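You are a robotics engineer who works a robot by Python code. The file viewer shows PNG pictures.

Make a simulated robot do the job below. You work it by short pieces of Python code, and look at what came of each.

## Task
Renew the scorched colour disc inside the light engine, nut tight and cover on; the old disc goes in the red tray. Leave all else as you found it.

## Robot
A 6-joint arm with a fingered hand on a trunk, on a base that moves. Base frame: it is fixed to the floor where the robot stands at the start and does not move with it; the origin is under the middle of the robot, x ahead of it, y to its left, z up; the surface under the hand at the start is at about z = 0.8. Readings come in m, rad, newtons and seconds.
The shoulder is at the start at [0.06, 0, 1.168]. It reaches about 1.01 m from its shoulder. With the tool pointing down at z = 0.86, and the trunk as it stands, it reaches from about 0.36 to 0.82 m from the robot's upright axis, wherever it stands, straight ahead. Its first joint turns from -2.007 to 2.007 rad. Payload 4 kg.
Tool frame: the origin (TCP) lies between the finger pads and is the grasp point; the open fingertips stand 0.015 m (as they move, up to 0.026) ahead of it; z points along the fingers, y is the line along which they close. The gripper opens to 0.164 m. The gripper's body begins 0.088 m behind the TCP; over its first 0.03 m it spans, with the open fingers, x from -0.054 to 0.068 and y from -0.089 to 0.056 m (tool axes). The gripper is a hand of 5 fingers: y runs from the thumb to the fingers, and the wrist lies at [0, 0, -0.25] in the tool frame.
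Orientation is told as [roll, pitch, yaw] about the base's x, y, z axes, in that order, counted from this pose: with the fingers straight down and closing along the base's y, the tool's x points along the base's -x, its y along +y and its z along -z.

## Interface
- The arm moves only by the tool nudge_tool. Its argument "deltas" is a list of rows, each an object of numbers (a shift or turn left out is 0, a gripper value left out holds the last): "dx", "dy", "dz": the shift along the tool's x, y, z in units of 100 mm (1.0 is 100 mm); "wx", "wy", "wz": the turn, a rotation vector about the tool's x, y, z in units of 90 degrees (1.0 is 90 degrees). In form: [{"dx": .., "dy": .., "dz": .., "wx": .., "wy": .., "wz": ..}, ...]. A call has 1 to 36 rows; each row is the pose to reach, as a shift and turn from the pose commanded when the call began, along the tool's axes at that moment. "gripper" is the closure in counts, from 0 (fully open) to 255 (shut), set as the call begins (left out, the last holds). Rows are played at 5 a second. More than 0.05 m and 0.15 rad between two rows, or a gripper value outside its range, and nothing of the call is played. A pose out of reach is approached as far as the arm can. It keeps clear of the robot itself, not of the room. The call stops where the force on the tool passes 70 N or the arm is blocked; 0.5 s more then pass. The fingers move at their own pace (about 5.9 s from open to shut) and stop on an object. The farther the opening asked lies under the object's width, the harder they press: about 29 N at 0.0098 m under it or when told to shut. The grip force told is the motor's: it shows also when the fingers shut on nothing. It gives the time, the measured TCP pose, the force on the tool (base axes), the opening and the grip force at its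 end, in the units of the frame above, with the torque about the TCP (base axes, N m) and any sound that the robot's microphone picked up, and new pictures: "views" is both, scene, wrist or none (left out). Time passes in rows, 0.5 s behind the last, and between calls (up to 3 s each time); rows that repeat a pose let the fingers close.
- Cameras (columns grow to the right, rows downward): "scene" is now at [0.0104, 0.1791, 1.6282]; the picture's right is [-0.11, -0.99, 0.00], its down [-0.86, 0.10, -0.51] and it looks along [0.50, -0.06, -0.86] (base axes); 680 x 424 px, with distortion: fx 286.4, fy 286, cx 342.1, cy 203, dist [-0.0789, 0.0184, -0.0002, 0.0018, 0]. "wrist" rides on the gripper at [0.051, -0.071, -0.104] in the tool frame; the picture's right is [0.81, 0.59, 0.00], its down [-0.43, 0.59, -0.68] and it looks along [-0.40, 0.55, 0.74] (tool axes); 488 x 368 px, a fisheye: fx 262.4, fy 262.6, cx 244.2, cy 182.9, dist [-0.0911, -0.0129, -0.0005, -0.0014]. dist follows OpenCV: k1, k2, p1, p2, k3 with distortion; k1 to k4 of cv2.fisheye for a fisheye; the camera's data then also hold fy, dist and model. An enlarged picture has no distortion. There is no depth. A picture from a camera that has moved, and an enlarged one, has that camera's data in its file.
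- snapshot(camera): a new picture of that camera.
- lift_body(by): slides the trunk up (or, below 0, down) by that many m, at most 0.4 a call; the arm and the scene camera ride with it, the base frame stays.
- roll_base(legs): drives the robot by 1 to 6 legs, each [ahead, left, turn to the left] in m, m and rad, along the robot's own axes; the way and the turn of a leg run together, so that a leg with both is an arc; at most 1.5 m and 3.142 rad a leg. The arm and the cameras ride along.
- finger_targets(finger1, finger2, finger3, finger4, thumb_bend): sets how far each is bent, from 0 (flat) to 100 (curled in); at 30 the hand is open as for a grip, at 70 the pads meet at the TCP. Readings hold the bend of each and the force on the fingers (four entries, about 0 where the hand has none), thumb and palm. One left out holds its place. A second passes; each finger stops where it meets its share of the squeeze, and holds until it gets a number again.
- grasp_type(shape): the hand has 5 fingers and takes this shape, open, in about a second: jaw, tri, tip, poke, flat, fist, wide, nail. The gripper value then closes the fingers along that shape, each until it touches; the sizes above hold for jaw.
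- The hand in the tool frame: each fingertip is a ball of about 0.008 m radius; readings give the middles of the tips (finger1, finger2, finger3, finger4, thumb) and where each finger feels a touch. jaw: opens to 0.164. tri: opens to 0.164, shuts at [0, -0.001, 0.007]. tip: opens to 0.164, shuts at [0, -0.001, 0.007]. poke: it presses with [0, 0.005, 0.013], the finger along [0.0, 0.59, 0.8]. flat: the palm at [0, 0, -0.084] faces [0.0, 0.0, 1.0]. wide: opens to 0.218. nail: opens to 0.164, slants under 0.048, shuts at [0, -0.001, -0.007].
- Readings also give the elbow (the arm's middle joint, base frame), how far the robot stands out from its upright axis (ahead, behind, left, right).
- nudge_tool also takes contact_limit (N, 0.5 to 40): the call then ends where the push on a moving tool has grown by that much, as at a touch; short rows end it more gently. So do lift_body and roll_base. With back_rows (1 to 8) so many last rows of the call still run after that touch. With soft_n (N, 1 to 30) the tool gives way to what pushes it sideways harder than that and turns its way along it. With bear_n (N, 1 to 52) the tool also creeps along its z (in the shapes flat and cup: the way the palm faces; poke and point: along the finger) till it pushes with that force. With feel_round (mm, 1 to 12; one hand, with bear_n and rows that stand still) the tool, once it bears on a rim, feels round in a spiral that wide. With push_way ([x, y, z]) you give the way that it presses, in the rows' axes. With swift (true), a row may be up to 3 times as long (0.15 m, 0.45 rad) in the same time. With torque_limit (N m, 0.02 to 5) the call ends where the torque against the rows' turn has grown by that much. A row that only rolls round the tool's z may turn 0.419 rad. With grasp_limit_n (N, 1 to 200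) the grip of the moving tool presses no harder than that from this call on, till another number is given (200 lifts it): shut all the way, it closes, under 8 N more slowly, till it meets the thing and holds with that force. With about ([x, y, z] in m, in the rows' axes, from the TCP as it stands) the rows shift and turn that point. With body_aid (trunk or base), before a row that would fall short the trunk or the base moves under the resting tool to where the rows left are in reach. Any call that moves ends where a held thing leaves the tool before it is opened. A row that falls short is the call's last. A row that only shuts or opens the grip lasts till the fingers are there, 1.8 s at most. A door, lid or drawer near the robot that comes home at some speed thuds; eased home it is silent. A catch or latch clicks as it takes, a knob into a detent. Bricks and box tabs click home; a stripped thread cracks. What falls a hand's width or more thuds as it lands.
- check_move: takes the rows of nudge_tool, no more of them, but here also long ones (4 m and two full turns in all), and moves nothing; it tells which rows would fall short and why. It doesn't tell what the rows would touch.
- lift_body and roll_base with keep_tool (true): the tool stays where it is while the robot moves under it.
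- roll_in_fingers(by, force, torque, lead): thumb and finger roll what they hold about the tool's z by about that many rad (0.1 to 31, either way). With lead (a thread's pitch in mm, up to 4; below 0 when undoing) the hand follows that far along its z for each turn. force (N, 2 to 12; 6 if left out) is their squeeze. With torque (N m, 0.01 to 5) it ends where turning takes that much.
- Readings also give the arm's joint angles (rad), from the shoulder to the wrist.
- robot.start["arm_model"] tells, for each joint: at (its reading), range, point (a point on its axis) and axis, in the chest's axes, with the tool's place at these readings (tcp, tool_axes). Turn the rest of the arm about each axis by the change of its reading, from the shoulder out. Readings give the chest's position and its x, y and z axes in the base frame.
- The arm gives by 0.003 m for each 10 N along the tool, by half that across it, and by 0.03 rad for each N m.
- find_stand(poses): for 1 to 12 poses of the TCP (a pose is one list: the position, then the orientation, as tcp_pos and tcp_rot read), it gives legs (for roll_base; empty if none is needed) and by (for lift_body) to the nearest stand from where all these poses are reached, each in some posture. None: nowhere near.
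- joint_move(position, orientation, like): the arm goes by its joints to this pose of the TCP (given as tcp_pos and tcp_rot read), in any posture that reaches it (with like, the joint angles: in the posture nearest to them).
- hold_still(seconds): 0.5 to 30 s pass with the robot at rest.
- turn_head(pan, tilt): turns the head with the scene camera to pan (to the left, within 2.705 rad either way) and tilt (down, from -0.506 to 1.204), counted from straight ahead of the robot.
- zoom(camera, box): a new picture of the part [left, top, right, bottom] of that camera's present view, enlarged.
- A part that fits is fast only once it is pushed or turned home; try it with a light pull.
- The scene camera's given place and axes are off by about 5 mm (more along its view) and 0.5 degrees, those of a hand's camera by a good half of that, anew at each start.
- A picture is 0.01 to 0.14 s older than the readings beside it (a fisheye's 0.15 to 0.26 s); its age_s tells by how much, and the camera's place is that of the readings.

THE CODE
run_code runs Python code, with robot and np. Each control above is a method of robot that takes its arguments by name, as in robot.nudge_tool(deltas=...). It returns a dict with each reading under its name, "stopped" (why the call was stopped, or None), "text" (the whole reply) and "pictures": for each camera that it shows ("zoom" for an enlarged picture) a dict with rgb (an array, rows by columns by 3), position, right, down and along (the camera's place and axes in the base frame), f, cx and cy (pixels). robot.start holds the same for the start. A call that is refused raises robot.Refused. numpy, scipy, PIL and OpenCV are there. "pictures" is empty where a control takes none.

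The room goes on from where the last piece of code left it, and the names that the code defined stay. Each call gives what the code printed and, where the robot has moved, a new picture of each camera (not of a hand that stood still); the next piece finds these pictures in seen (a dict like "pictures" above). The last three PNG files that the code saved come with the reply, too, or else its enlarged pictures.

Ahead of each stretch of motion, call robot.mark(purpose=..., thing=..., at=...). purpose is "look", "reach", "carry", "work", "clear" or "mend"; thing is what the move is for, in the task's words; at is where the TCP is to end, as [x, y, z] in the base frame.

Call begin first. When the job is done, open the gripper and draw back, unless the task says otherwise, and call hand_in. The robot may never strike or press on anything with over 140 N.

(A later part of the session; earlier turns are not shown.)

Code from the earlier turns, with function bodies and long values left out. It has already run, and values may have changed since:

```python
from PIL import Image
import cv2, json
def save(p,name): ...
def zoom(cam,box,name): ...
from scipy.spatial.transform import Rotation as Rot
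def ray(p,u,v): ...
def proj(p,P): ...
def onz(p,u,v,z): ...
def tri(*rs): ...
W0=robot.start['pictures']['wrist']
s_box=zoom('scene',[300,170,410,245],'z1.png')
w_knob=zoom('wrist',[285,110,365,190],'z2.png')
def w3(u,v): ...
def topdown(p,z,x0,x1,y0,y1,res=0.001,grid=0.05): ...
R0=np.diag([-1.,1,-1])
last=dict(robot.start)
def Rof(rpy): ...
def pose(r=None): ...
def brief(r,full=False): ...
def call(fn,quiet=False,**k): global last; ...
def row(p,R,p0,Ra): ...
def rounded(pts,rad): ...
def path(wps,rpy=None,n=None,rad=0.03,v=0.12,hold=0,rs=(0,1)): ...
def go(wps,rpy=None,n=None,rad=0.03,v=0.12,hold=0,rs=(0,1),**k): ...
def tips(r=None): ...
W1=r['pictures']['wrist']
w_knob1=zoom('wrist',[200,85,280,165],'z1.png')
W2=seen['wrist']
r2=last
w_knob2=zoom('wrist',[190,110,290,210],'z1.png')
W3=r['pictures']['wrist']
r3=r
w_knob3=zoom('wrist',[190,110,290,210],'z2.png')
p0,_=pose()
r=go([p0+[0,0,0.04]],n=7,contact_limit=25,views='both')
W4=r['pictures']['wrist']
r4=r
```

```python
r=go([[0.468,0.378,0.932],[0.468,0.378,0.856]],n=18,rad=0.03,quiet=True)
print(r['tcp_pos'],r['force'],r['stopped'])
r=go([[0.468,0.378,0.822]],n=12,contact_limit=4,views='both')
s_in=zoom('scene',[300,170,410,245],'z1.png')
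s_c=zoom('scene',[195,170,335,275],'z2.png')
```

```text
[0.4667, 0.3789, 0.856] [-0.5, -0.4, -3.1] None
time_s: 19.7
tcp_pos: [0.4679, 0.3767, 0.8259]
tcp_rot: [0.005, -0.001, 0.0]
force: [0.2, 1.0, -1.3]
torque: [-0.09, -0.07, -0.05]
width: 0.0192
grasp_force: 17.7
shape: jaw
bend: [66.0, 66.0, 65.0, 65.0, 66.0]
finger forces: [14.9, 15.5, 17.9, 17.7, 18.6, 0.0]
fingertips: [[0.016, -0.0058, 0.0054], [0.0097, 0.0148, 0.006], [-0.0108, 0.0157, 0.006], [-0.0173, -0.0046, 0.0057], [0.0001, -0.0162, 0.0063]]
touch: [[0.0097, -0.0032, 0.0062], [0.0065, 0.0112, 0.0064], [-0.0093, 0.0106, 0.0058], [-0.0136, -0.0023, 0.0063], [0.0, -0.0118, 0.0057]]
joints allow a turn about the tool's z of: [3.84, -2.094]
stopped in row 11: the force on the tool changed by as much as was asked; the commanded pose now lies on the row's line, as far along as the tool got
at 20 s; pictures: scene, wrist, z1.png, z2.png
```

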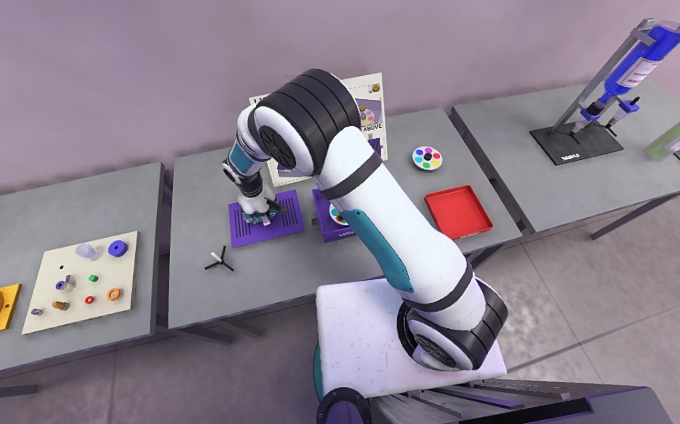

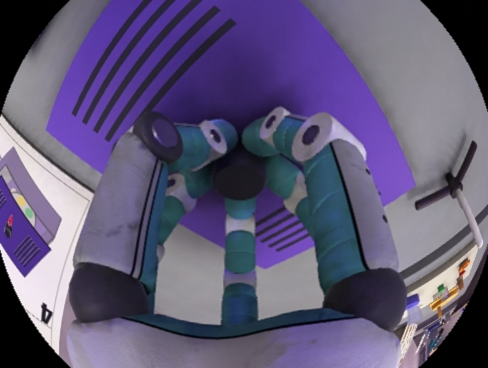

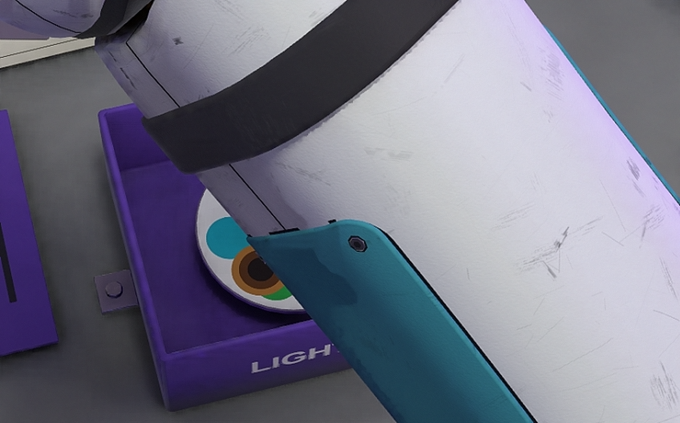

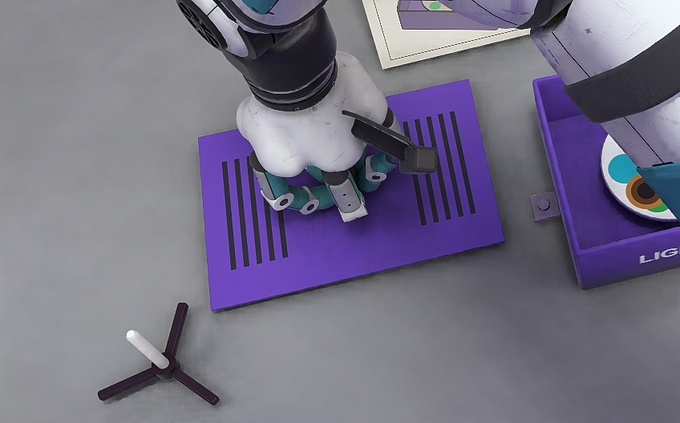

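```python
W5=r['pictures']['wrist']; r5=r; S5=r['pictures']['scene']
COVER_OFF=np.array([0.4675,0.3778,0.826])
s_tray=zoom('scene',[405,135,525,250],'z2.png')
E=np.array([onz(s_in,*q,0.835) for q in [(207,189),(196,215),(198,245),(215,277),(250,301),(295,309)]])
def circ(P):
    P=np.array(P);A=np.c_[2*P[:,0],2*P[:,1],np.ones(len(P))];s=np.linalg.lstsq(A,P[:,0]**2+P[:,1]**2,rcond=None)[0]
    rr=np.sqrt(s[2]+s[0]**2+s[1]**2); return s[:2],rr,np.std(np.linalg.norm(P[:,:2]-s[:2],axis=1))
print(circ(E)); c=circ(E)[0]
robot.mark(purpose='clear',thing='cover',at=[0.468,0.378,0.90])
r=call('nudge_tool',deltas=[{}]*3,gripper=175,views='wrist'); W6=r['pictures']['wrist']; r6=r
robot.mark(purpose='reach',thing='nut',at=[float(c[0]),float(c[1]),0.865])
r=go([[0.468,0.378,0.945],[c[0],c[1],0.945]],rpy=[0,0,0],n=16,rad=0.06,quiet=True)
r=call('grasp_type',shape='tip')
s_in=zoom('scene',[300,170,410,245],'z1.png')
```

```text
(array([0.4464, 0.1181]), np.float64(0.05231152591293349), np.float64(0.00021046151924294568))
time_s: 21.5
tcp_pos: [0.4676, 0.3768, 0.8257]
tcp_rot: [0.007, 0.0, 0.0]
force: [0.2, 0.6, -0.4]
mean force: [0.11, -0.29, 0.15]
torque: [-0.04, -0.01, 0.0]
width: 0.0517
grasp_force: 0.1
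shape: jaw
bend: [57.0, 57.0, 57.0, 57.0, 57.0]
finger forces: [0.0, 0.0, 0.0, 0.1, 0.0, 0.1]
fingertips: [[0.0325, -0.0095, 0.0063], [0.0201, 0.0277, 0.0065], [-0.0192, 0.0271, 0.0072], [-0.0319, -0.0094, 0.0059], [0.0013, -0.0334, 0.007]]
joints allow a turn about the tool's z of: [3.84, -2.094]
time_s: 25.9
tcp_pos: [0.4457, 0.1193, 0.9466]
tcp_rot: [-0.001, 0.0, 0.001]
force: [-0.1, -0.5, 0.3]
torque: [-0.01, -0.02, 0.02]
width: 0.1564
grasp_force: 0.1
shape: tip
bend: [13.0, 31.0, 31.0, 12.0, 32.0]
finger forces: [0.0, 0.0, 0.0, 0.0, 0.0, 0.1]
fingertips: [[0.1048, -0.0347, -0.0041], [0.0517, 0.0722, 0.0081], [-0.0505, 0.0713, 0.0071], [-0.1047, -0.0338, -0.004], [0.0002, -0.0876, 0.0072]]
at 26 s; pictures: scene, wrist, z2.png, z1.png
```

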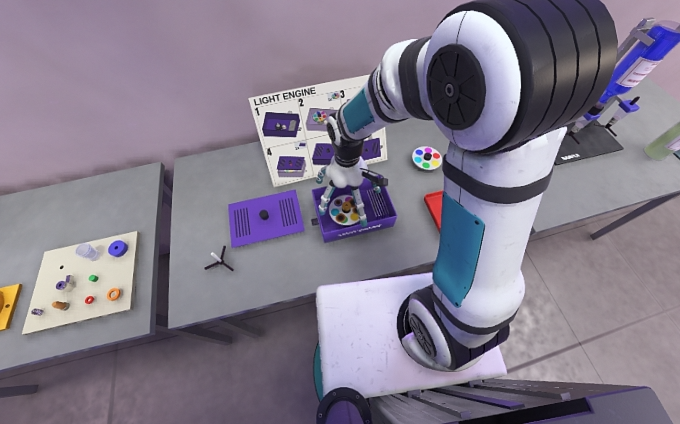

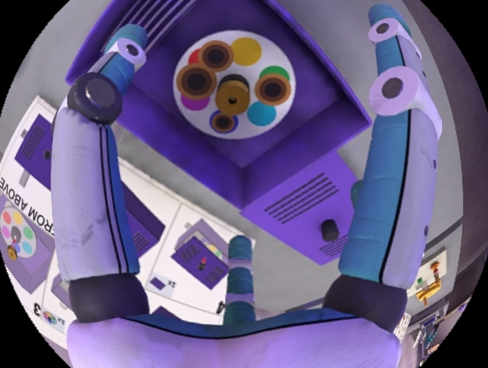

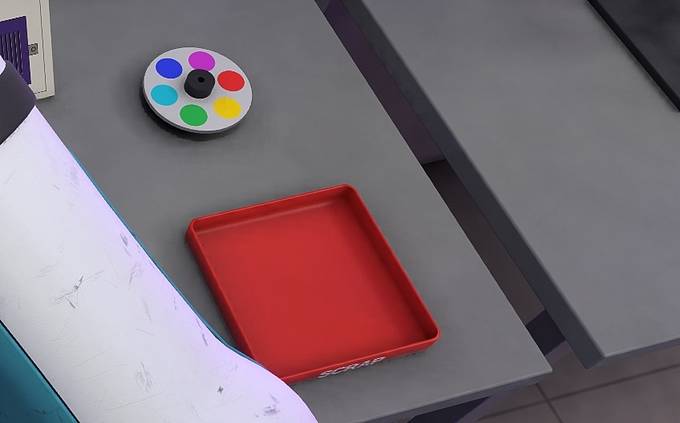

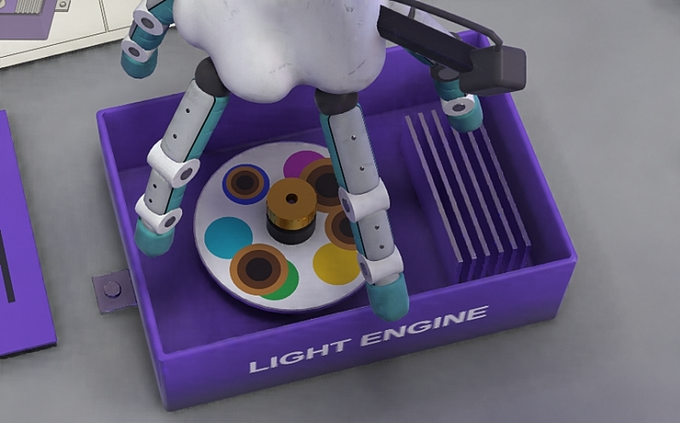

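```python
W7=seen['wrist']; r7=last; S7=seen['scene']
w_nut7=zoom('wrist',[165,20,305,150],'z1.png')
s_nut7=zoom('scene',[325,192,369,229],'z2.png')
ims=[topdown(p,0.872,0.36,0.57,-0.05,0.24,res=0.0005,grid=0) for p in (W0,W1,W2,s_box)]
Image.fromarray(np.vstack([np.hstack(ims[:2]),np.hstack(ims[2:])])).save('z3.png')
for W,rr in ((W0,robot.start),(W2,r2),(W3,r3),(W4,r4),(W5,r5),(W7,r7)):
    p,R=pose(rr); print(R.T@(W['position']-p),R.T@W['right'],R.T@W['along'])
```

```text
[ 0.0512 -0.0712 -0.1034] [0.8084 0.5886 0.0004] [-0.3991  0.5478  0.7354]
[ 0.052  -0.0708 -0.1045] [ 0.8092  0.5875 -0.0003] [-0.3981  0.5487  0.7353]
[ 0.0516 -0.0728 -0.1055] [ 0.8092  0.5876 -0.0007] [-0.3984  0.5496  0.7344]
[ 0.0516 -0.0719 -0.1038] [0.8096 0.587  0.0004] [-0.3966  0.5465  0.7375]
[ 0.0506 -0.0715 -0.1052] [0.8088 0.588  0.0015] [-0.3982  0.5458  0.7372]
[ 0.0503 -0.0707 -0.1042] [0.8083 0.5886 0.0011] [-0.3986  0.5459  0.737 ]
at 26 s; pictures: z1.png, z2.png, z3.png
```

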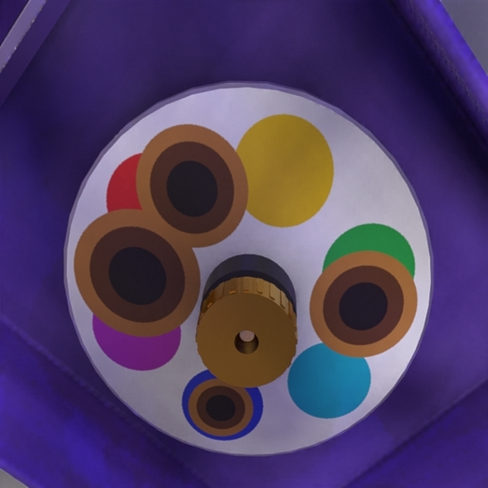

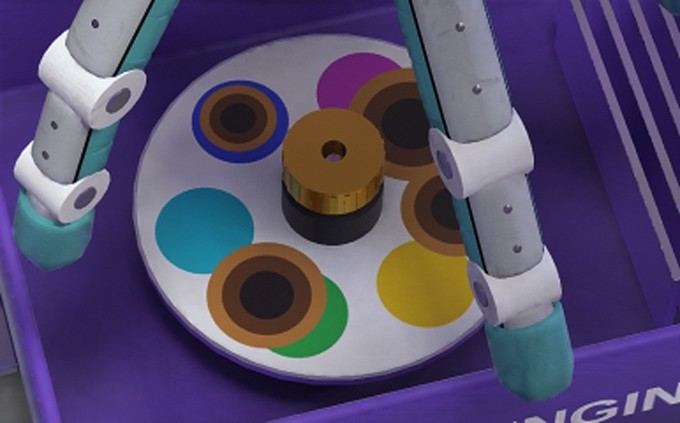

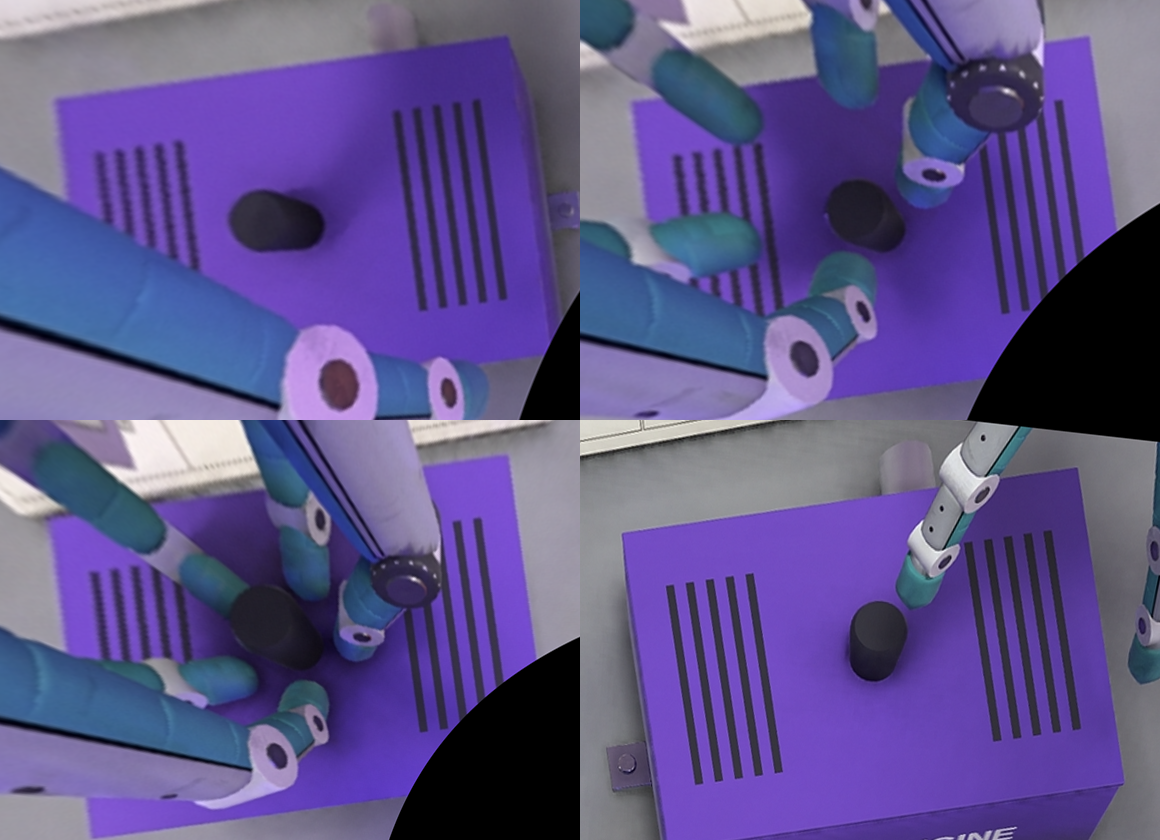

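```python
from scipy.optimize import least_squares
def td2uv(p,c,r_): return proj(p,[[0.57-r_*0.0005,0.24-c*0.0005,0.872]])[0]
obs=[]
def add(p,kind,idx,off,d):
    for k,q in d.items(): obs.append((p,kind,idx,k,td2uv(p,q[0]-off[0],q[1]-off[1])))
add(W0,'w',0,(0,0),{('c',1,1):(55,100),('c',1,-1):(508,37),('s',1,5):(99,152),('s',1,3):(139,147),('s',1,1):(180,141),('s',1,-1):(397,111),('s',1,-5):(477,100),('s',-1,-1):(423,310),('s',-1,-5):(503,299)})
add(W1,'w',1,(580,0),{('c',1,1):(632,102),('c',1,-1):(1088,37),('s',1,5):(677,155),('s',1,3):(717,149),('s',1,-5):(1059,100),('s',-1,-1):(1005,314),('s',-1,-2):(1025,311)})
add(W2,'w',2,(0,420),{('c',1,1):(49,518),('c',1,-1):(508,455),('s',1,5):(94,573),('s',1,3):(135,567),('s',1,-5):(477,518),('s',-1,-1):(423,731),('s',-1,-2):(443,728),('c',-1,1):(93,838)})
add(s_box,'s',-1,(580,420),{('c',1,1):(622,533),('c',1,-1):(1077,467),('c',-1,-1):(1123,783),('s',1,5):(670,586),('s',1,1):(750,574),('s',-1,5):(699,784),('s',-1,1):(779,772),('s',1,-1):(968,542),('s',1,-5):(1048,531),('s',-1,-1):(997,741),('s',-1,-5):(1077,729)})
for p,kind,idx,q in [(s_box,'s',-1,(331,156)),(w_knob,'w',0,(234,313)),(w_knob1,'w',1,(251.5,310)),(w_knob2,'w',2,(239.5,353)),(w_knob3,'w',3,(241,344))]: obs.append((p,kind,idx,('k',),np.array(q,float)))
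free=[((246.5,342),(333.5,151)),((220,408),(238,119)),((363,306),(267,295)),((329,381),(204.5,230.5)),((284,170),(427,283))]
for i,(a,b) in enumerate(free):
    obs.append((w_nut7,'w',4,('f',i),np.array(a,float)));obs.append((s_nut7,'s',-1,('f',i),np.array(b,float)))
def corr(p,c,dp=0):
    M=np.array([p['right'],p['down'],p['along']]).T; M2=M@Rot.from_rotvec(c[3:]).as_matrix()
    q=dict(p); q['position']=np.array(p['position'])+M@c[:3]+dp; q['right'],q['down'],q['along']=M2.T; return q
def resid(x):
    cw,cs=x[:6],x[6:12]; dps=x[12:27].reshape(5,3); cx,cy,cz,yaw,a,b,s,y0,h=x[27:36]; F=x[36:].reshape(-1,3)
    Rz=Rot.from_euler('z',yaw).as_matrix(); out=[]
    for p,kind,idx,k,uv in obs:
        if k[0]=='f': P=F[k[1]]
        else:
            L={'c':lambda:[a*k[1],b*k[2],0],'s':lambda:[s*k[1],np.sign(k[2])*(y0+0.01*(abs(k[2])-1)),0],'k':lambda:[0,0,h]}[k[0]]()
            P=Rz@L+[cx,cy,cz]
        q=corr(p,cw,dps[idx]) if kind=='w' else corr(p,cs)
        out+=list((proj(q,P)[0]-uv)/p['f']*np.linalg.norm(P-q['position'])/0.0004)
    out+=list(cw[:3]/0.003)+list(cw[3:]/0.005)+list(cs[:3]/[0.005,0.005,0.01])+list(cs[3:]/0.009)+list(dps.ravel()/0.0006)
    out+=[(cx-0.4553)/0.0005,(cy-0.0943)/0.0005,(cz-0.872)/0.001]+list((F[1:,2]-F[1:,2].mean())/0.0003)
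    return np.array(out)
x0=np.r_[np.zeros(27),0.455,0.094,0.872,0.14,0.08,0.115,0.05,0.055,0.028,np.array([tri(ray(w_nut7,*a),ray(s_nut7,*b))[0] for a,b in free]).ravel()]
sol=least_squares(resid,x0,x_scale=0.001); x=sol.x
CW,CS=x[:6],x[6:12]; print(CW,CS,x[27:36],x[36:].reshape(-1,3),np.sqrt(np.mean(sol.fun**2)),sep='\n')
print(np.sqrt(np.diag(np.linalg.inv(sol.jac.T@sol.jac)))[[0,1,2,3,4,5,36,37,38,41]])
cW=lambda p:corr(p,CW); cS=lambda p:corr(p,CS)
```

```text
[ 0.0024  0.0006  0.0039 -0.0047  0.0066 -0.0009]
[-0.0025 -0.0023  0.0078  0.0016  0.0018  0.0038]
[0.4553 0.0942 0.8723 0.1402 0.0792 0.114  0.0498 0.0548 0.0262]
[[0.4509 0.1161 0.8645]
 [0.4803 0.1388 0.8367]
 [0.4243 0.1371 0.8367]
 [0.4459 0.1518 0.8367]
 [0.4226 0.0938 0.8367]]
0.6074188472246773
[0.0007 0.0009 0.001  0.0021 0.003  0.0031 0.001  0.0006 0.002  0.0017]
at 26 s; pictures: none, as the robot has not moved
```

```python
q=cS(s_nut7)
print('nut dia',np.linalg.norm(onz(q,282,155,0.8645)-onz(q,385,153,0.8645)),'hole',np.linalg.norm(onz(q,321,151,0.8645)-onz(q,346,151,0.8645)))
print('rim',[onz(cS(s_in),*u,0.869) for u in [(96,112),(157,362),(577,262)]])
SP=np.array([0.4509,0.1161]); YAW=0.14
robot.mark(purpose='reach',thing='nut',at=[0.451,0.116,0.867])
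r=go([[SP[0],SP[1],0.899]],rpy=[0,0,YAW],n=19,gripper=185,views='both')
W8=r['pictures']['wrist']; r8=r
w_nut8=zoom('wrist',[190,80,290,180],'z1.png')
s_8=zoom('scene',[300,170,410,245],'z2.png')
print(proj(cW(w_nut8),[[*SP,0.8645]]))
```

```text
nut dia 0.027548740454684542 hole 0.006687258637850152
rim [array([0.5168, 0.2183, 0.869 ]), array([0.3605, 0.197 , 0.869 ]), array([ 0.3922, -0.0289,  0.869 ])]
time_s: 30.1
tcp_pos: [0.4532, 0.1142, 0.8993]
tcp_rot: [-0.004, 0.001, 0.139]
force: [0.8, 0.1, 0.2]
torque: [-0.03, -0.03, 0.01]
width: 0.0439
grasp_force: 0.0
shape: tip
bend: [0.0, 59.0, 59.0, 0.0, 59.0]
finger forces: [0.1, 0.0, 0.1, 0.0, 0.0, 0.0]
fingertips: [[0.1136, -0.0376, -0.0111], [0.0178, 0.0238, 0.0071], [-0.018, 0.024, 0.0067], [-0.1134, -0.0368, -0.0107], [0.0007, -0.0309, 0.007]]
joints allow a turn about the tool's z of: [4.363, -1.571]
[[256.7498 280.5643]]
at 30 s; pictures: scene, wrist, z1.png, z2.png
```

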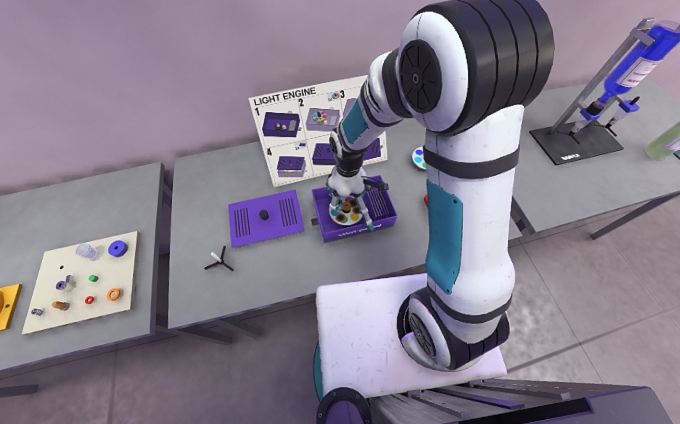

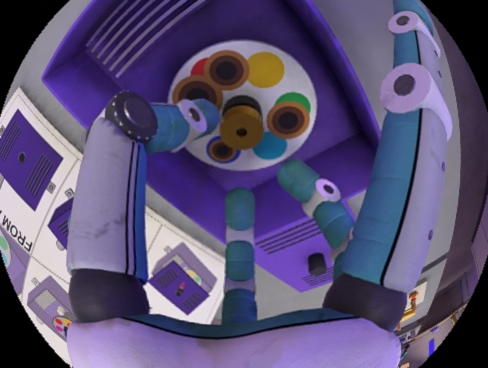

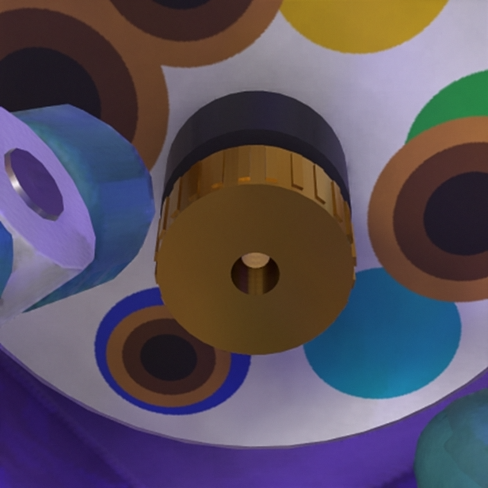

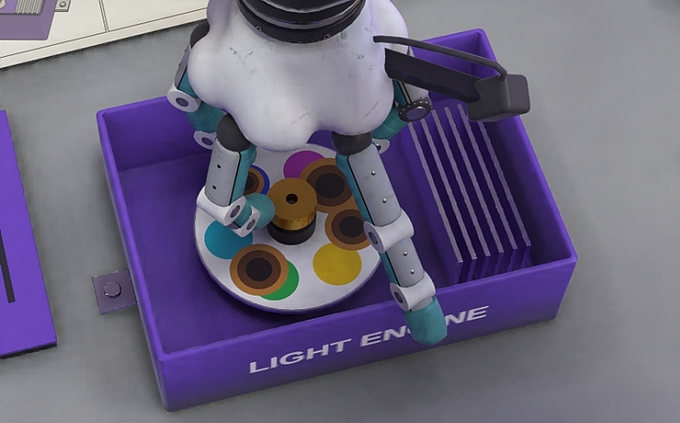

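```python
pairs=[(W0,robot.start),(W2,r2),(W3,r3),(W4,r4),(W5,r5),(W6,r6),(W7,r7),(W8,r8)]
cp=np.mean([pose(rr)[1].T@(W['position']-pose(rr)[0]) for W,rr in pairs],0)
cM=Rot.from_matrix([pose(rr)[1].T@np.array([W['right'],W['down'],W['along']]).T for W,rr in pairs]).mean().as_matrix()
print(cp,cM)
def tW(p):
    q=dict(p); q['position']=cp; q['right'],q['down'],q['along']=cM.T; return corr(q,CW)
def tcp_cam(W):
    R=np.array([W['right'],W['down'],W['along']]).T@cM.T; return W['position']-R@cp, Rot.from_matrix(R@R0.T).as_euler('xyz')
for W,rr in pairs: print(tcp_cam(W),rr['tcp_pos'],rr['tcp_rot'])
def fitcirc(q,uvs,z): return circ([onz(q,*u,z) for u in uvs])
top8=[(157,270),(256,184),(355,268),(256,354)]
for z in (0.033,0.035,0.037): print(z,onz(tW(w_nut8),255.5,274,z),fitcirc(tW(w_nut8),top8,z))
print(tri(ray(cW(w_nut8),255.5,274),ray(cW(w_nut7),246.5,342),ray(cS(s_nut7),333.5,151)))
print(tri(ray(cW(w_nut8),168,356),ray(cW(w_nut7),220,408),ray(cS(s_nut7),238,119)))
print(seen['wrist']['position'],W8['position'],w_nut8['position'])
```

```text
[ 0.0513 -0.0714 -0.1044] [[ 0.8088 -0.4326 -0.3983]
 [ 0.588   0.5954  0.5474]
 [ 0.0004 -0.677   0.736 ]]
(array([0.4891, 0.0115, 0.9681]), array([-0.0012,  0.0004, -0.0017])) [0.4889, 0.0112, 0.969] [-0.002, 0.001, -0.001]
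(array([0.4548, 0.0939, 0.8886]), array([-0.0007,  0.0009, -0.0003])) [0.4556, 0.0931, 0.8884] [-0.002, 0.001, -0.001]
(array([0.4544, 0.0935, 0.8919]), array([ 0.0005,  0.0004, -0.0004])) [0.4547, 0.0946, 0.8905] [-0.002, 0.001, -0.001]
(array([0.4545, 0.0938, 0.9309]), array([-0.0019,  0.0023,  0.0003])) [0.4551, 0.0944, 0.9316] [0.0, 0.001, -0.001]
(array([0.4686, 0.3764, 0.8266]), array([ 0.0028, -0.0008,  0.    ])) [0.4679, 0.3767, 0.8259] [0.005, -0.001, 0.0]
(array([0.4683, 0.3765, 0.8264]), array([ 0.0052,  0.0013, -0.0002])) [0.4676, 0.3768, 0.8257] [0.007, 0.0, 0.0]
(array([0.4468, 0.1198, 0.9463]), array([-0.0026,  0.0002,  0.0002])) [0.4457, 0.1193, 0.9466] [-0.001, 0.0, 0.001]
(array([0.4522, 0.1148, 0.8982]), array([-0.0011, -0.0006,  0.1382])) [0.4532, 0.1142, 0.8993] [-0.004, 0.001, 0.139]
0.033 [0.0018 0.0003 0.033 ] (array([0.0019, 0.0003]), np.float64(0.013129487566742063), np.float64(6.045167332028485e-05))
0.035 [0.0011 0.0013 0.035 ] (array([0.0011, 0.0013]), np.float64(0.013324134171348543), np.float64(6.134787836216166e-05))
0.037 [0.0003 0.0023 0.037 ] (array([0.0004, 0.0023]), np.float64(0.013518780775955011), np.float64(6.224408340404102e-05))
(array([0.4513, 0.1161, 0.8636]), [np.float64(0.000574808163760598), np.float64(0.000613456000381612), np.float64(0.00013887527055156848)])
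(array([0.4808, 0.1389, 0.8355]), [np.float64(0.0006786179992814515), np.float64(0.0007249656689011206), np.float64(0.00014426486722257247)])
[0.4111 0.0371 1.0026] [0.4111 0.0371 1.0026] [0.4111 0.0371 1.0026]
at 30 s; pictures: none, as the robot has not moved
```

```python
def tgo(d,n=6,hold=0,**k):
    rows=[]
    for i in range(1,n+1):
        t=i/n;u=t*t*(3-2*t); rows.append(dict(dx=float(d[0]*u*10),dy=float(d[1]*u*10),dz=float(d[2]*u*10)))
    return call('nudge_tool',deltas=rows+[rows[-1]]*hold,**k)
r=tgo([0.0011,0.0013,0.0326],n=7,gripper=198,contact_limit=5,views='both')
W9=r['pictures']['wrist']; r9=r; print(tcp_cam(W9))
BOX=[190,105,290,205]
w_nut9=zoom('wrist',BOX,'z1.png')
s_9=zoom('scene',[300,170,410,245],'z2.png')
print(proj(tW(w_nut9),[[0,0,0.0024]]))
```

```text
time_s: 32.0
tcp_pos: [0.451, 0.1157, 0.8664]
tcp_rot: [-0.004, 0.003, 0.139]
force: [-0.1, -0.2, -0.7]
torque: [-0.02, -0.02, 0.0]
width: 0.0368
grasp_force: 0.1
shape: tip
bend: [0.0, 61.0, 61.0, 0.0, 61.0]
finger forces: [0.0, 0.1, 0.0, 0.0, 0.0, 0.1]
fingertips: [[0.1136, -0.0376, -0.0111], [0.0155, 0.0206, 0.006], [-0.0152, 0.0211, 0.0062], [-0.1123, -0.0365, -0.0106], [0.001, -0.0271, 0.0069]]
joints allow a turn about the tool's z of: [4.363, -1.571]
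(array([0.4505, 0.1159, 0.8666]), array([-0.0022,  0.0009,  0.1396]))
[[240.1048 302.2524]]
at 32 s; pictures: scene, wrist, z1.png, z2.png
```

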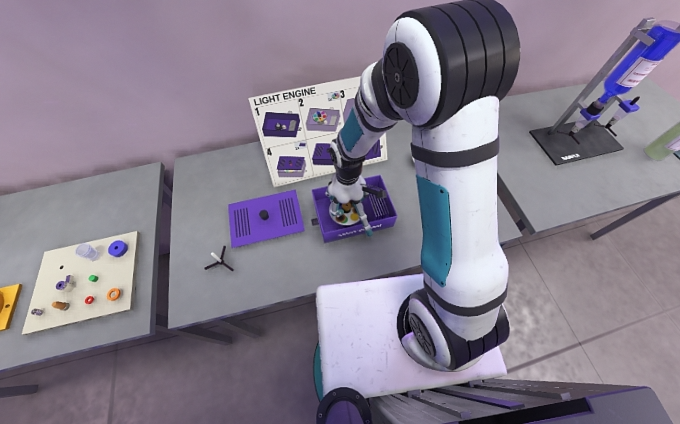

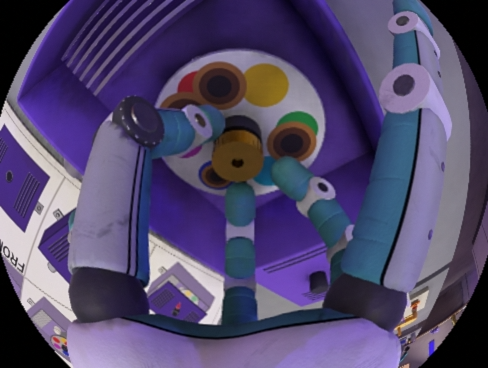

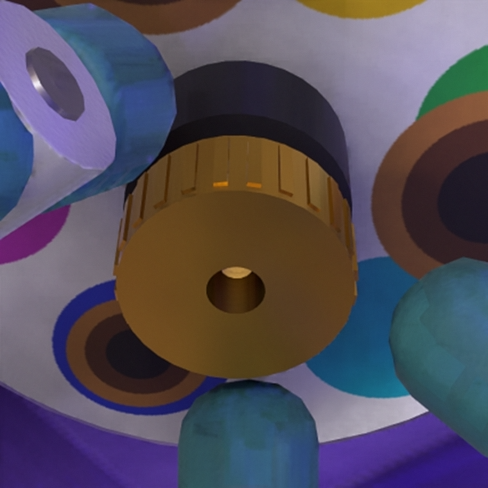

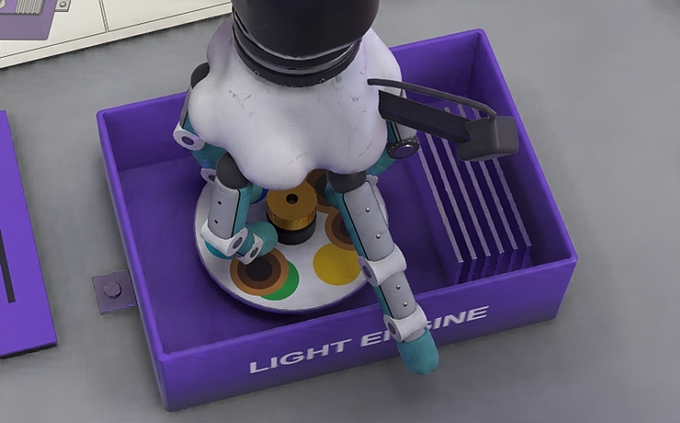

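```python
SB=[328,194,366,226]
s_n9=zoom('scene',SB,'z3.png')
robot.mark(purpose='work',thing='nut',at=[0.451,0.116,0.873])
r=call('roll_in_fingers',by=-6.3,lead=-1.0,force=8)
w_nut10=zoom('wrist',BOX,'z1.png')
s_n10=zoom('scene',SB,'z2.png')
```

```text
time_s: 88.0
tcp_pos: [0.4532, 0.1167, 0.8787]
tcp_rot: [-0.002, -0.004, -1.71]
force: [2.4, 0.8, -0.1]
torque: [-0.01, -0.04, -0.01]
width: 0.0085
grasp_force: 5.9
shape: tip
bend: [16.0, 67.0, 71.0, 16.0, 68.0]
finger forces: [0.0, 3.0, 0.1, 0.0, 0.1, 0.1]
fingertips: [[0.1011, -0.033, -0.0008], [0.0086, 0.0105, 0.0069], [-0.0054, 0.0062, 0.0044], [-0.1013, -0.0327, -0.001], [0.0004, -0.0062, 0.0044]]
touch: [-, [0.0043, 0.011, 0.0128], -, -, -]
fingers rolled: -5.55
strokes: 6
stopped: the grip shut on nothing
at 88 s; pictures: scene, wrist, z3.png, z1.png, z2.png
```

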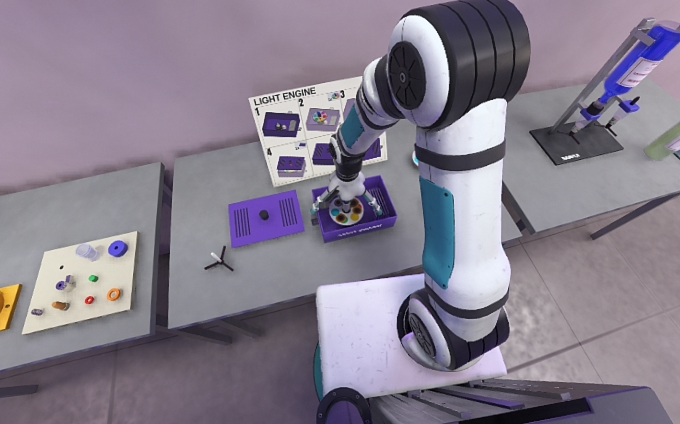

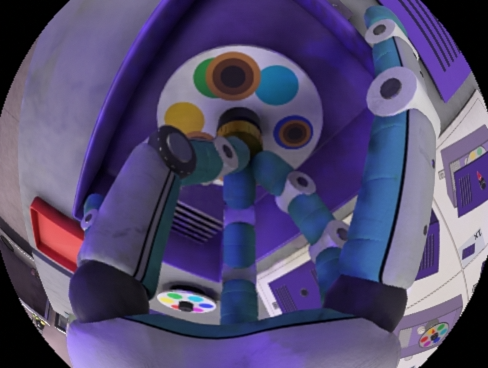

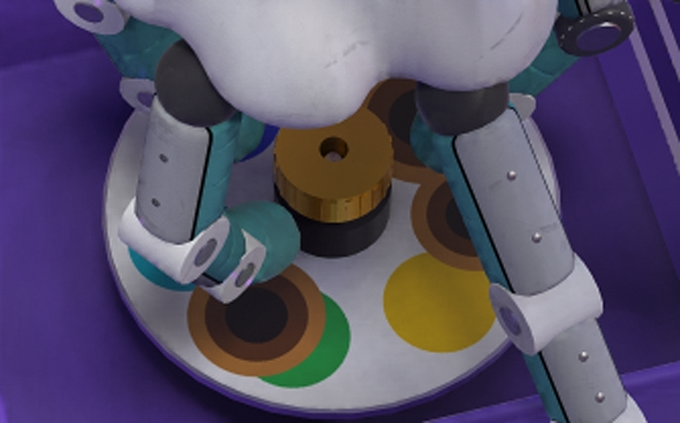

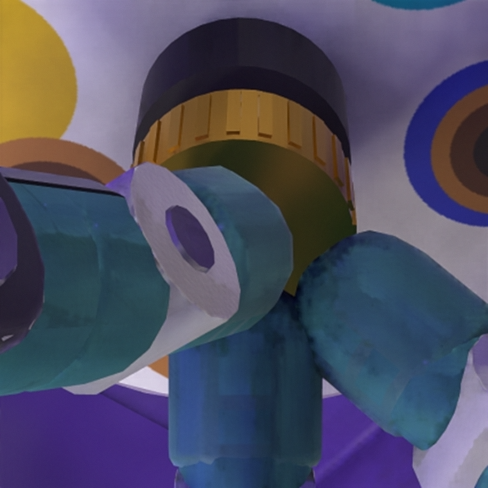

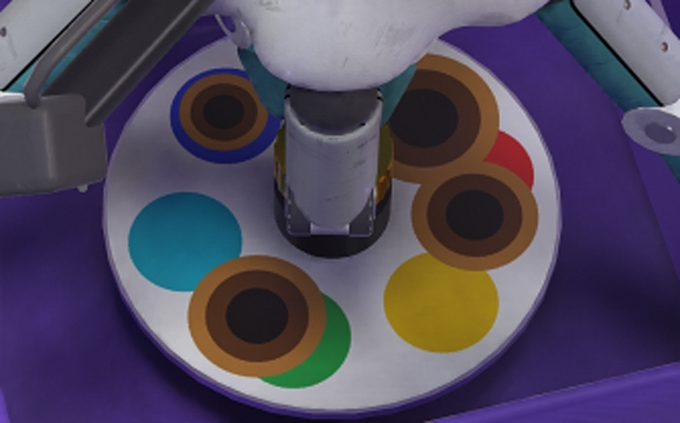

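```python
W10=seen['wrist']; r10=last; print(last['joint angles'])
w_disc10=zoom('wrist',[150,270,230,330],'z3.png')
robot.mark(purpose='mend',thing='nut',at=[0.451,0.116,0.90])
r=go([[0.4512,0.1158,0.902]],rpy=[0,0,-1.95],n=5,quiet=True)
r=call('grasp_type',shape='jaw',quiet=True)
robot.mark(purpose='reach',thing='nut',at=[0.451,0.116,0.866])
rows=path([[0.4508,0.1157,0.888]],rpy=[0,0,-4.1],n=24)
print(robot.check_move(deltas=rows)['text'])
r=call('nudge_tool',deltas=rows,gripper=195,views='both')
print(r['joint angles'])
W11=r['pictures']['wrist']; r11=r; print(tcp_cam(W11))
w_nut11=zoom('wrist',[190,90,290,190],'z1.png')
s_n11=zoom('scene',SB,'z2.png')
```

```text
[-0.286, 0.447, 0.0, 2.213, -0.002, 0.485, 0.428]
every row is in reach
fingertips at the last pose, as now bent (base frame): [[0.523, 0.063, 0.881], [0.422, 0.035, 0.88], [0.362, 0.118, 0.88], [0.424, 0.204, 0.882], [0.523, 0.167, 0.881]]
time_s: 98.0
tcp_pos: [0.4502, 0.1157, 0.8879]
tcp_rot: [-0.004, 0.003, 2.182]
force: [0.2, 0.0, 1.1]
torque: [0.01, 0.02, -0.03]
width: 0.0397
grasp_force: 0.1
shape: jaw
bend: [61.0, 61.0, 61.0, 61.0, 60.0]
finger forces: [0.0, 0.0, 0.0, 0.0, 0.0, 0.0]
fingertips: [[0.0261, -0.0075, 0.0065], [0.0152, 0.0223, 0.0057], [-0.0164, 0.0223, 0.0065], [-0.0268, -0.0081, 0.0058], [0.0, -0.0271, 0.0061]]
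joints allow a turn about the tool's z of: [0.175, -5.76]
[-0.29, 0.414, 0.0, 2.229, -0.003, 0.494, 2.824]
(array([0.4499, 0.1155, 0.8887]), array([-0.0025,  0.0034,  2.1801]))
at 98 s; pictures: scene, wrist, z3.png, z1.png, z2.png
```

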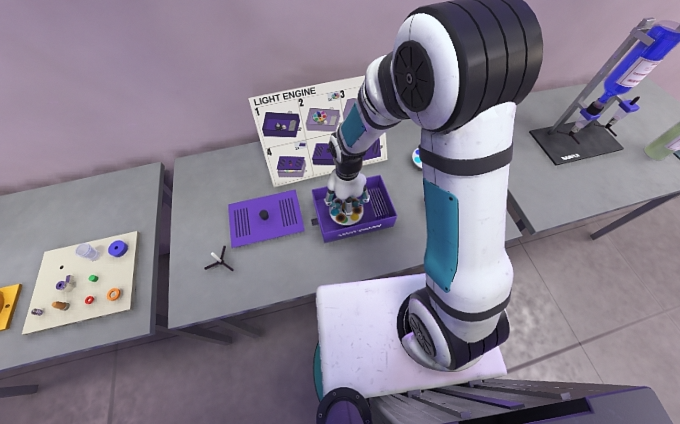

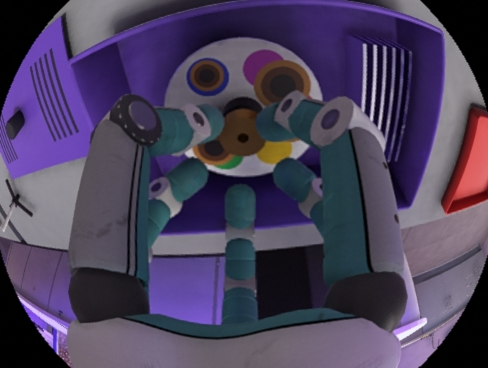

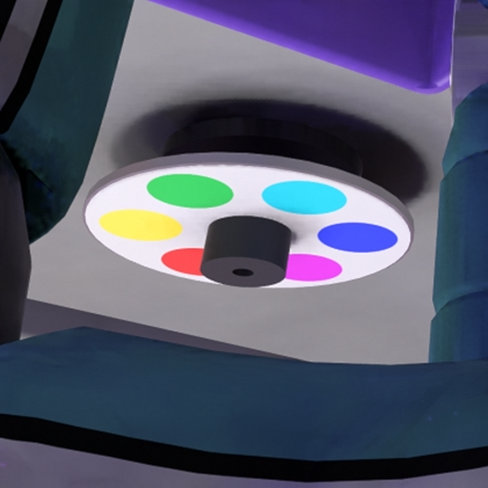

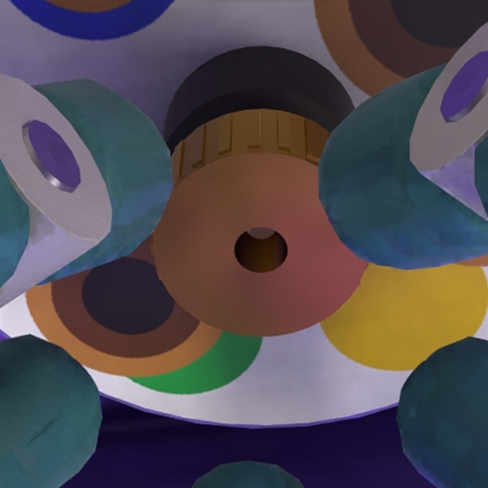

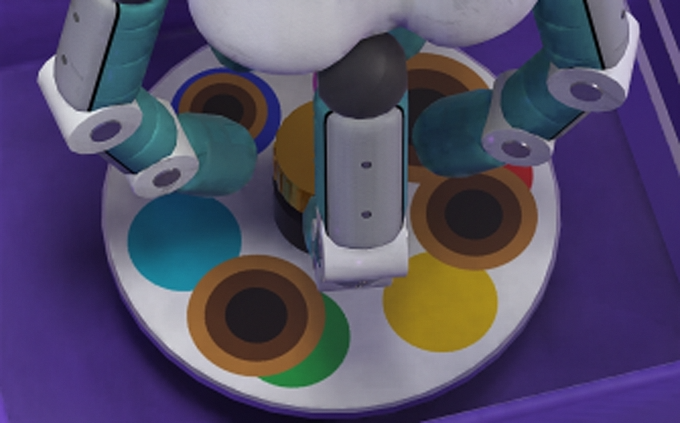

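```python
w_d11=zoom('wrist',[155,30,330,185],'z1.png')
VV=(w_nut7,W8,W9,W10,w_d11,s_nut7)
ims=[topdown(cW(p) if p is not s_nut7 else cS(p),0.8355,0.39,0.51,0.055,0.175,res=0.0003,grid=0)[:400,:400] for p in VV]
Image.fromarray(np.vstack([np.hstack(ims[:3]),np.hstack(ims[3:])])).save('z3.png')
def darkc(im,c,rad):
    g=im.astype(float); sc=g[...,0]+g[...,1]*0.5
    best=None
    yy,xx=np.mgrid[-45:46,-45:46]
    def cost(cc):
        th=np.linspace(0,2*np.pi,48,endpoint=False); rs=np.arange(3,rad)
        X=(cc[0]+np.outer(rs,np.cos(th))).astype(np.float32);Y=(cc[1]+np.outer(rs,np.sin(th))).astype(np.float32)
        v=cv2.remap(sc.astype(np.float32),X,Y,cv2.INTER_LINEAR); return np.mean(np.abs(v-np.median(v,1,keepdims=True)))
    cand=[(c[0]+a,c[1]+b) for a in np.arange(-10,10.1,0.5) for b in np.arange(-10,10.1,0.5)]
    return min(cand,key=cost)
feat={}
for i,im in enumerate(ims):
    for n,P,rad in (('blue',(0.4808,0.1389),28),('green',(0.4245,0.137),42)):
        c=darkc(im,((0.175-P[1])/0.0003,(0.51-P[0])/0.0003),rad); feat[i,n]=np.array([0.51-c[1]*0.0003,0.175-c[0]*0.0003,0.8355])
    print(i,feat[i,'blue'],feat[i,'green'])
```

```text
0 [0.4811 0.1395 0.8355] [0.4251 0.1379 0.8355]
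1 [0.4803 0.1379 0.8355] [0.4251 0.1366 0.8355]
2 [0.4819 0.1376 0.8355] [0.4254 0.1358 0.8355]
3 [0.4819 0.1381 0.8355] [0.4263 0.1361 0.8355]
4 [0.4817 0.1359 0.8355] [0.4255 0.1345 0.8355]
5 [0.4811 0.1387 0.8355] [0.4251 0.1372 0.8355]
at 98 s; pictures: z1.png, z3.png
```

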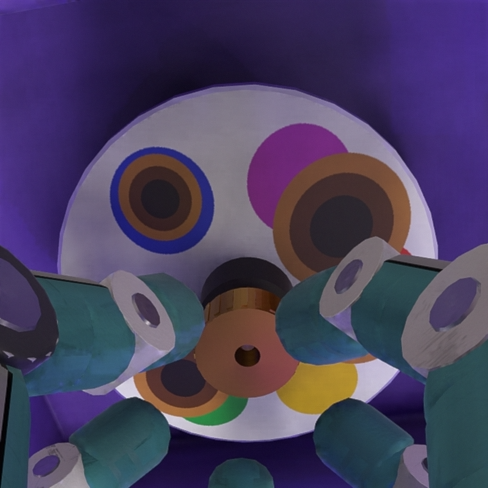

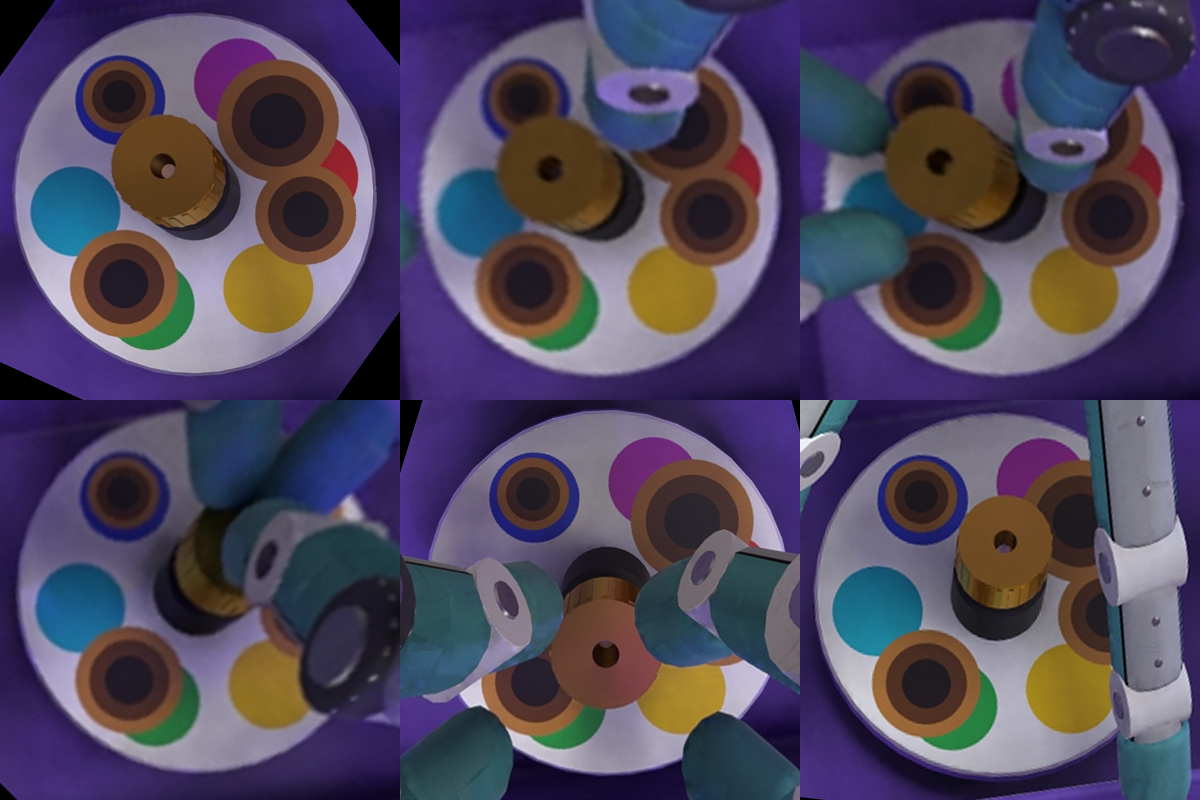

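```python
o=onz(tW(w_nut11),261,250,0.0238); print(o)
r=tgo([o[0],o[1],0.0225],n=6,gripper=203,contact_limit=5,views='both')
W12=r['pictures']['wrist']; r12=r; print(tcp_cam(W12))
w_nut12=zoom('wrist',BOX,'z1.png')
print(proj(tW(w_nut12),[[0,0,0.0013]]))
```

```text
[ 0.0035 -0.0009  0.0238]
time_s: 99.7
tcp_pos: [0.4524, 0.1155, 0.8722]
tcp_rot: [-0.004, 0.003, 2.182]
force: [-0.1, 0.1, 1.2]
torque: [0.01, 0.03, -0.01]
width: 0.0344
grasp_force: 0.0
shape: jaw
bend: [62.0, 62.0, 62.0, 61.0, 61.0]
finger forces: [0.1, 0.1, 0.0, 0.0, 0.0, 0.1]
fingertips: [[0.0244, -0.0082, 0.0069], [0.0141, 0.0196, 0.0066], [-0.0134, 0.0201, 0.0076], [-0.0259, -0.0075, 0.0079], [0.0004, -0.0253, 0.0063]]
joints allow a turn about the tool's z of: [0.175, -5.76]
stopped in row 6: the force on the tool changed by as much as was asked; the commanded pose now lies on the row's line, as far along as the tool got
(array([0.4516, 0.1131, 0.8726]), array([-0.0011,  0.0034,  2.1813]))
[[239.9929 308.5693]]
at 100 s; pictures: scene, wrist, z1.png
```

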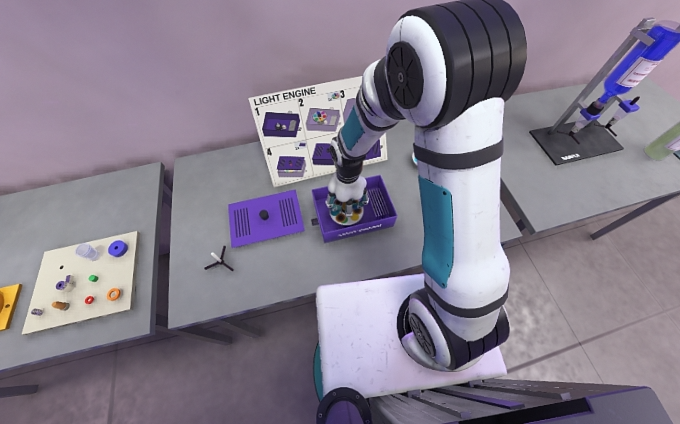

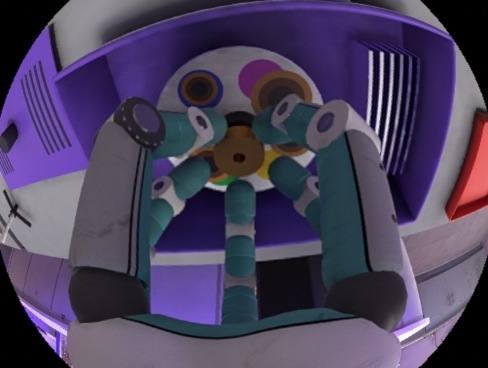

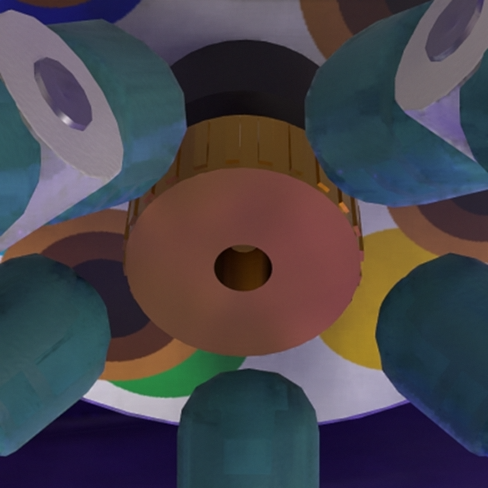

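```python
r=tgo([0.0,0.0,0.0065],n=4,contact_limit=6,views='both')
W13=r['pictures']['wrist']; r13=r; print(tcp_cam(W13))
w_nut13=zoom('wrist',BOX,'z1.png')
s_n13=zoom('scene',[300,170,410,245],'z2.png')
```

```text
time_s: 100.9
tcp_pos: [0.4539, 0.1156, 0.8662]
tcp_rot: [-0.004, 0.003, 2.182]
force: [0.5, 0.2, 1.0]
torque: [-0.01, -0.02, -0.03]
width: 0.0343
grasp_force: 0.1
shape: jaw
bend: [62.0, 62.0, 62.0, 61.0, 61.0]
finger forces: [0.1, 0.0, 0.0, 0.0, 0.0, 0.0]
fingertips: [[0.0244, -0.0082, 0.0069], [0.0141, 0.0196, 0.0066], [-0.0134, 0.0201, 0.0076], [-0.0245, -0.0085, 0.0073], [0.0004, -0.0253, 0.0063]]
joints allow a turn about the tool's z of: [0.175, -5.76]
(array([0.4522, 0.1139, 0.8664]), array([-0.0029,  0.0043,  2.182 ]))
at 101 s; pictures: scene, wrist, z1.png, z2.png
```

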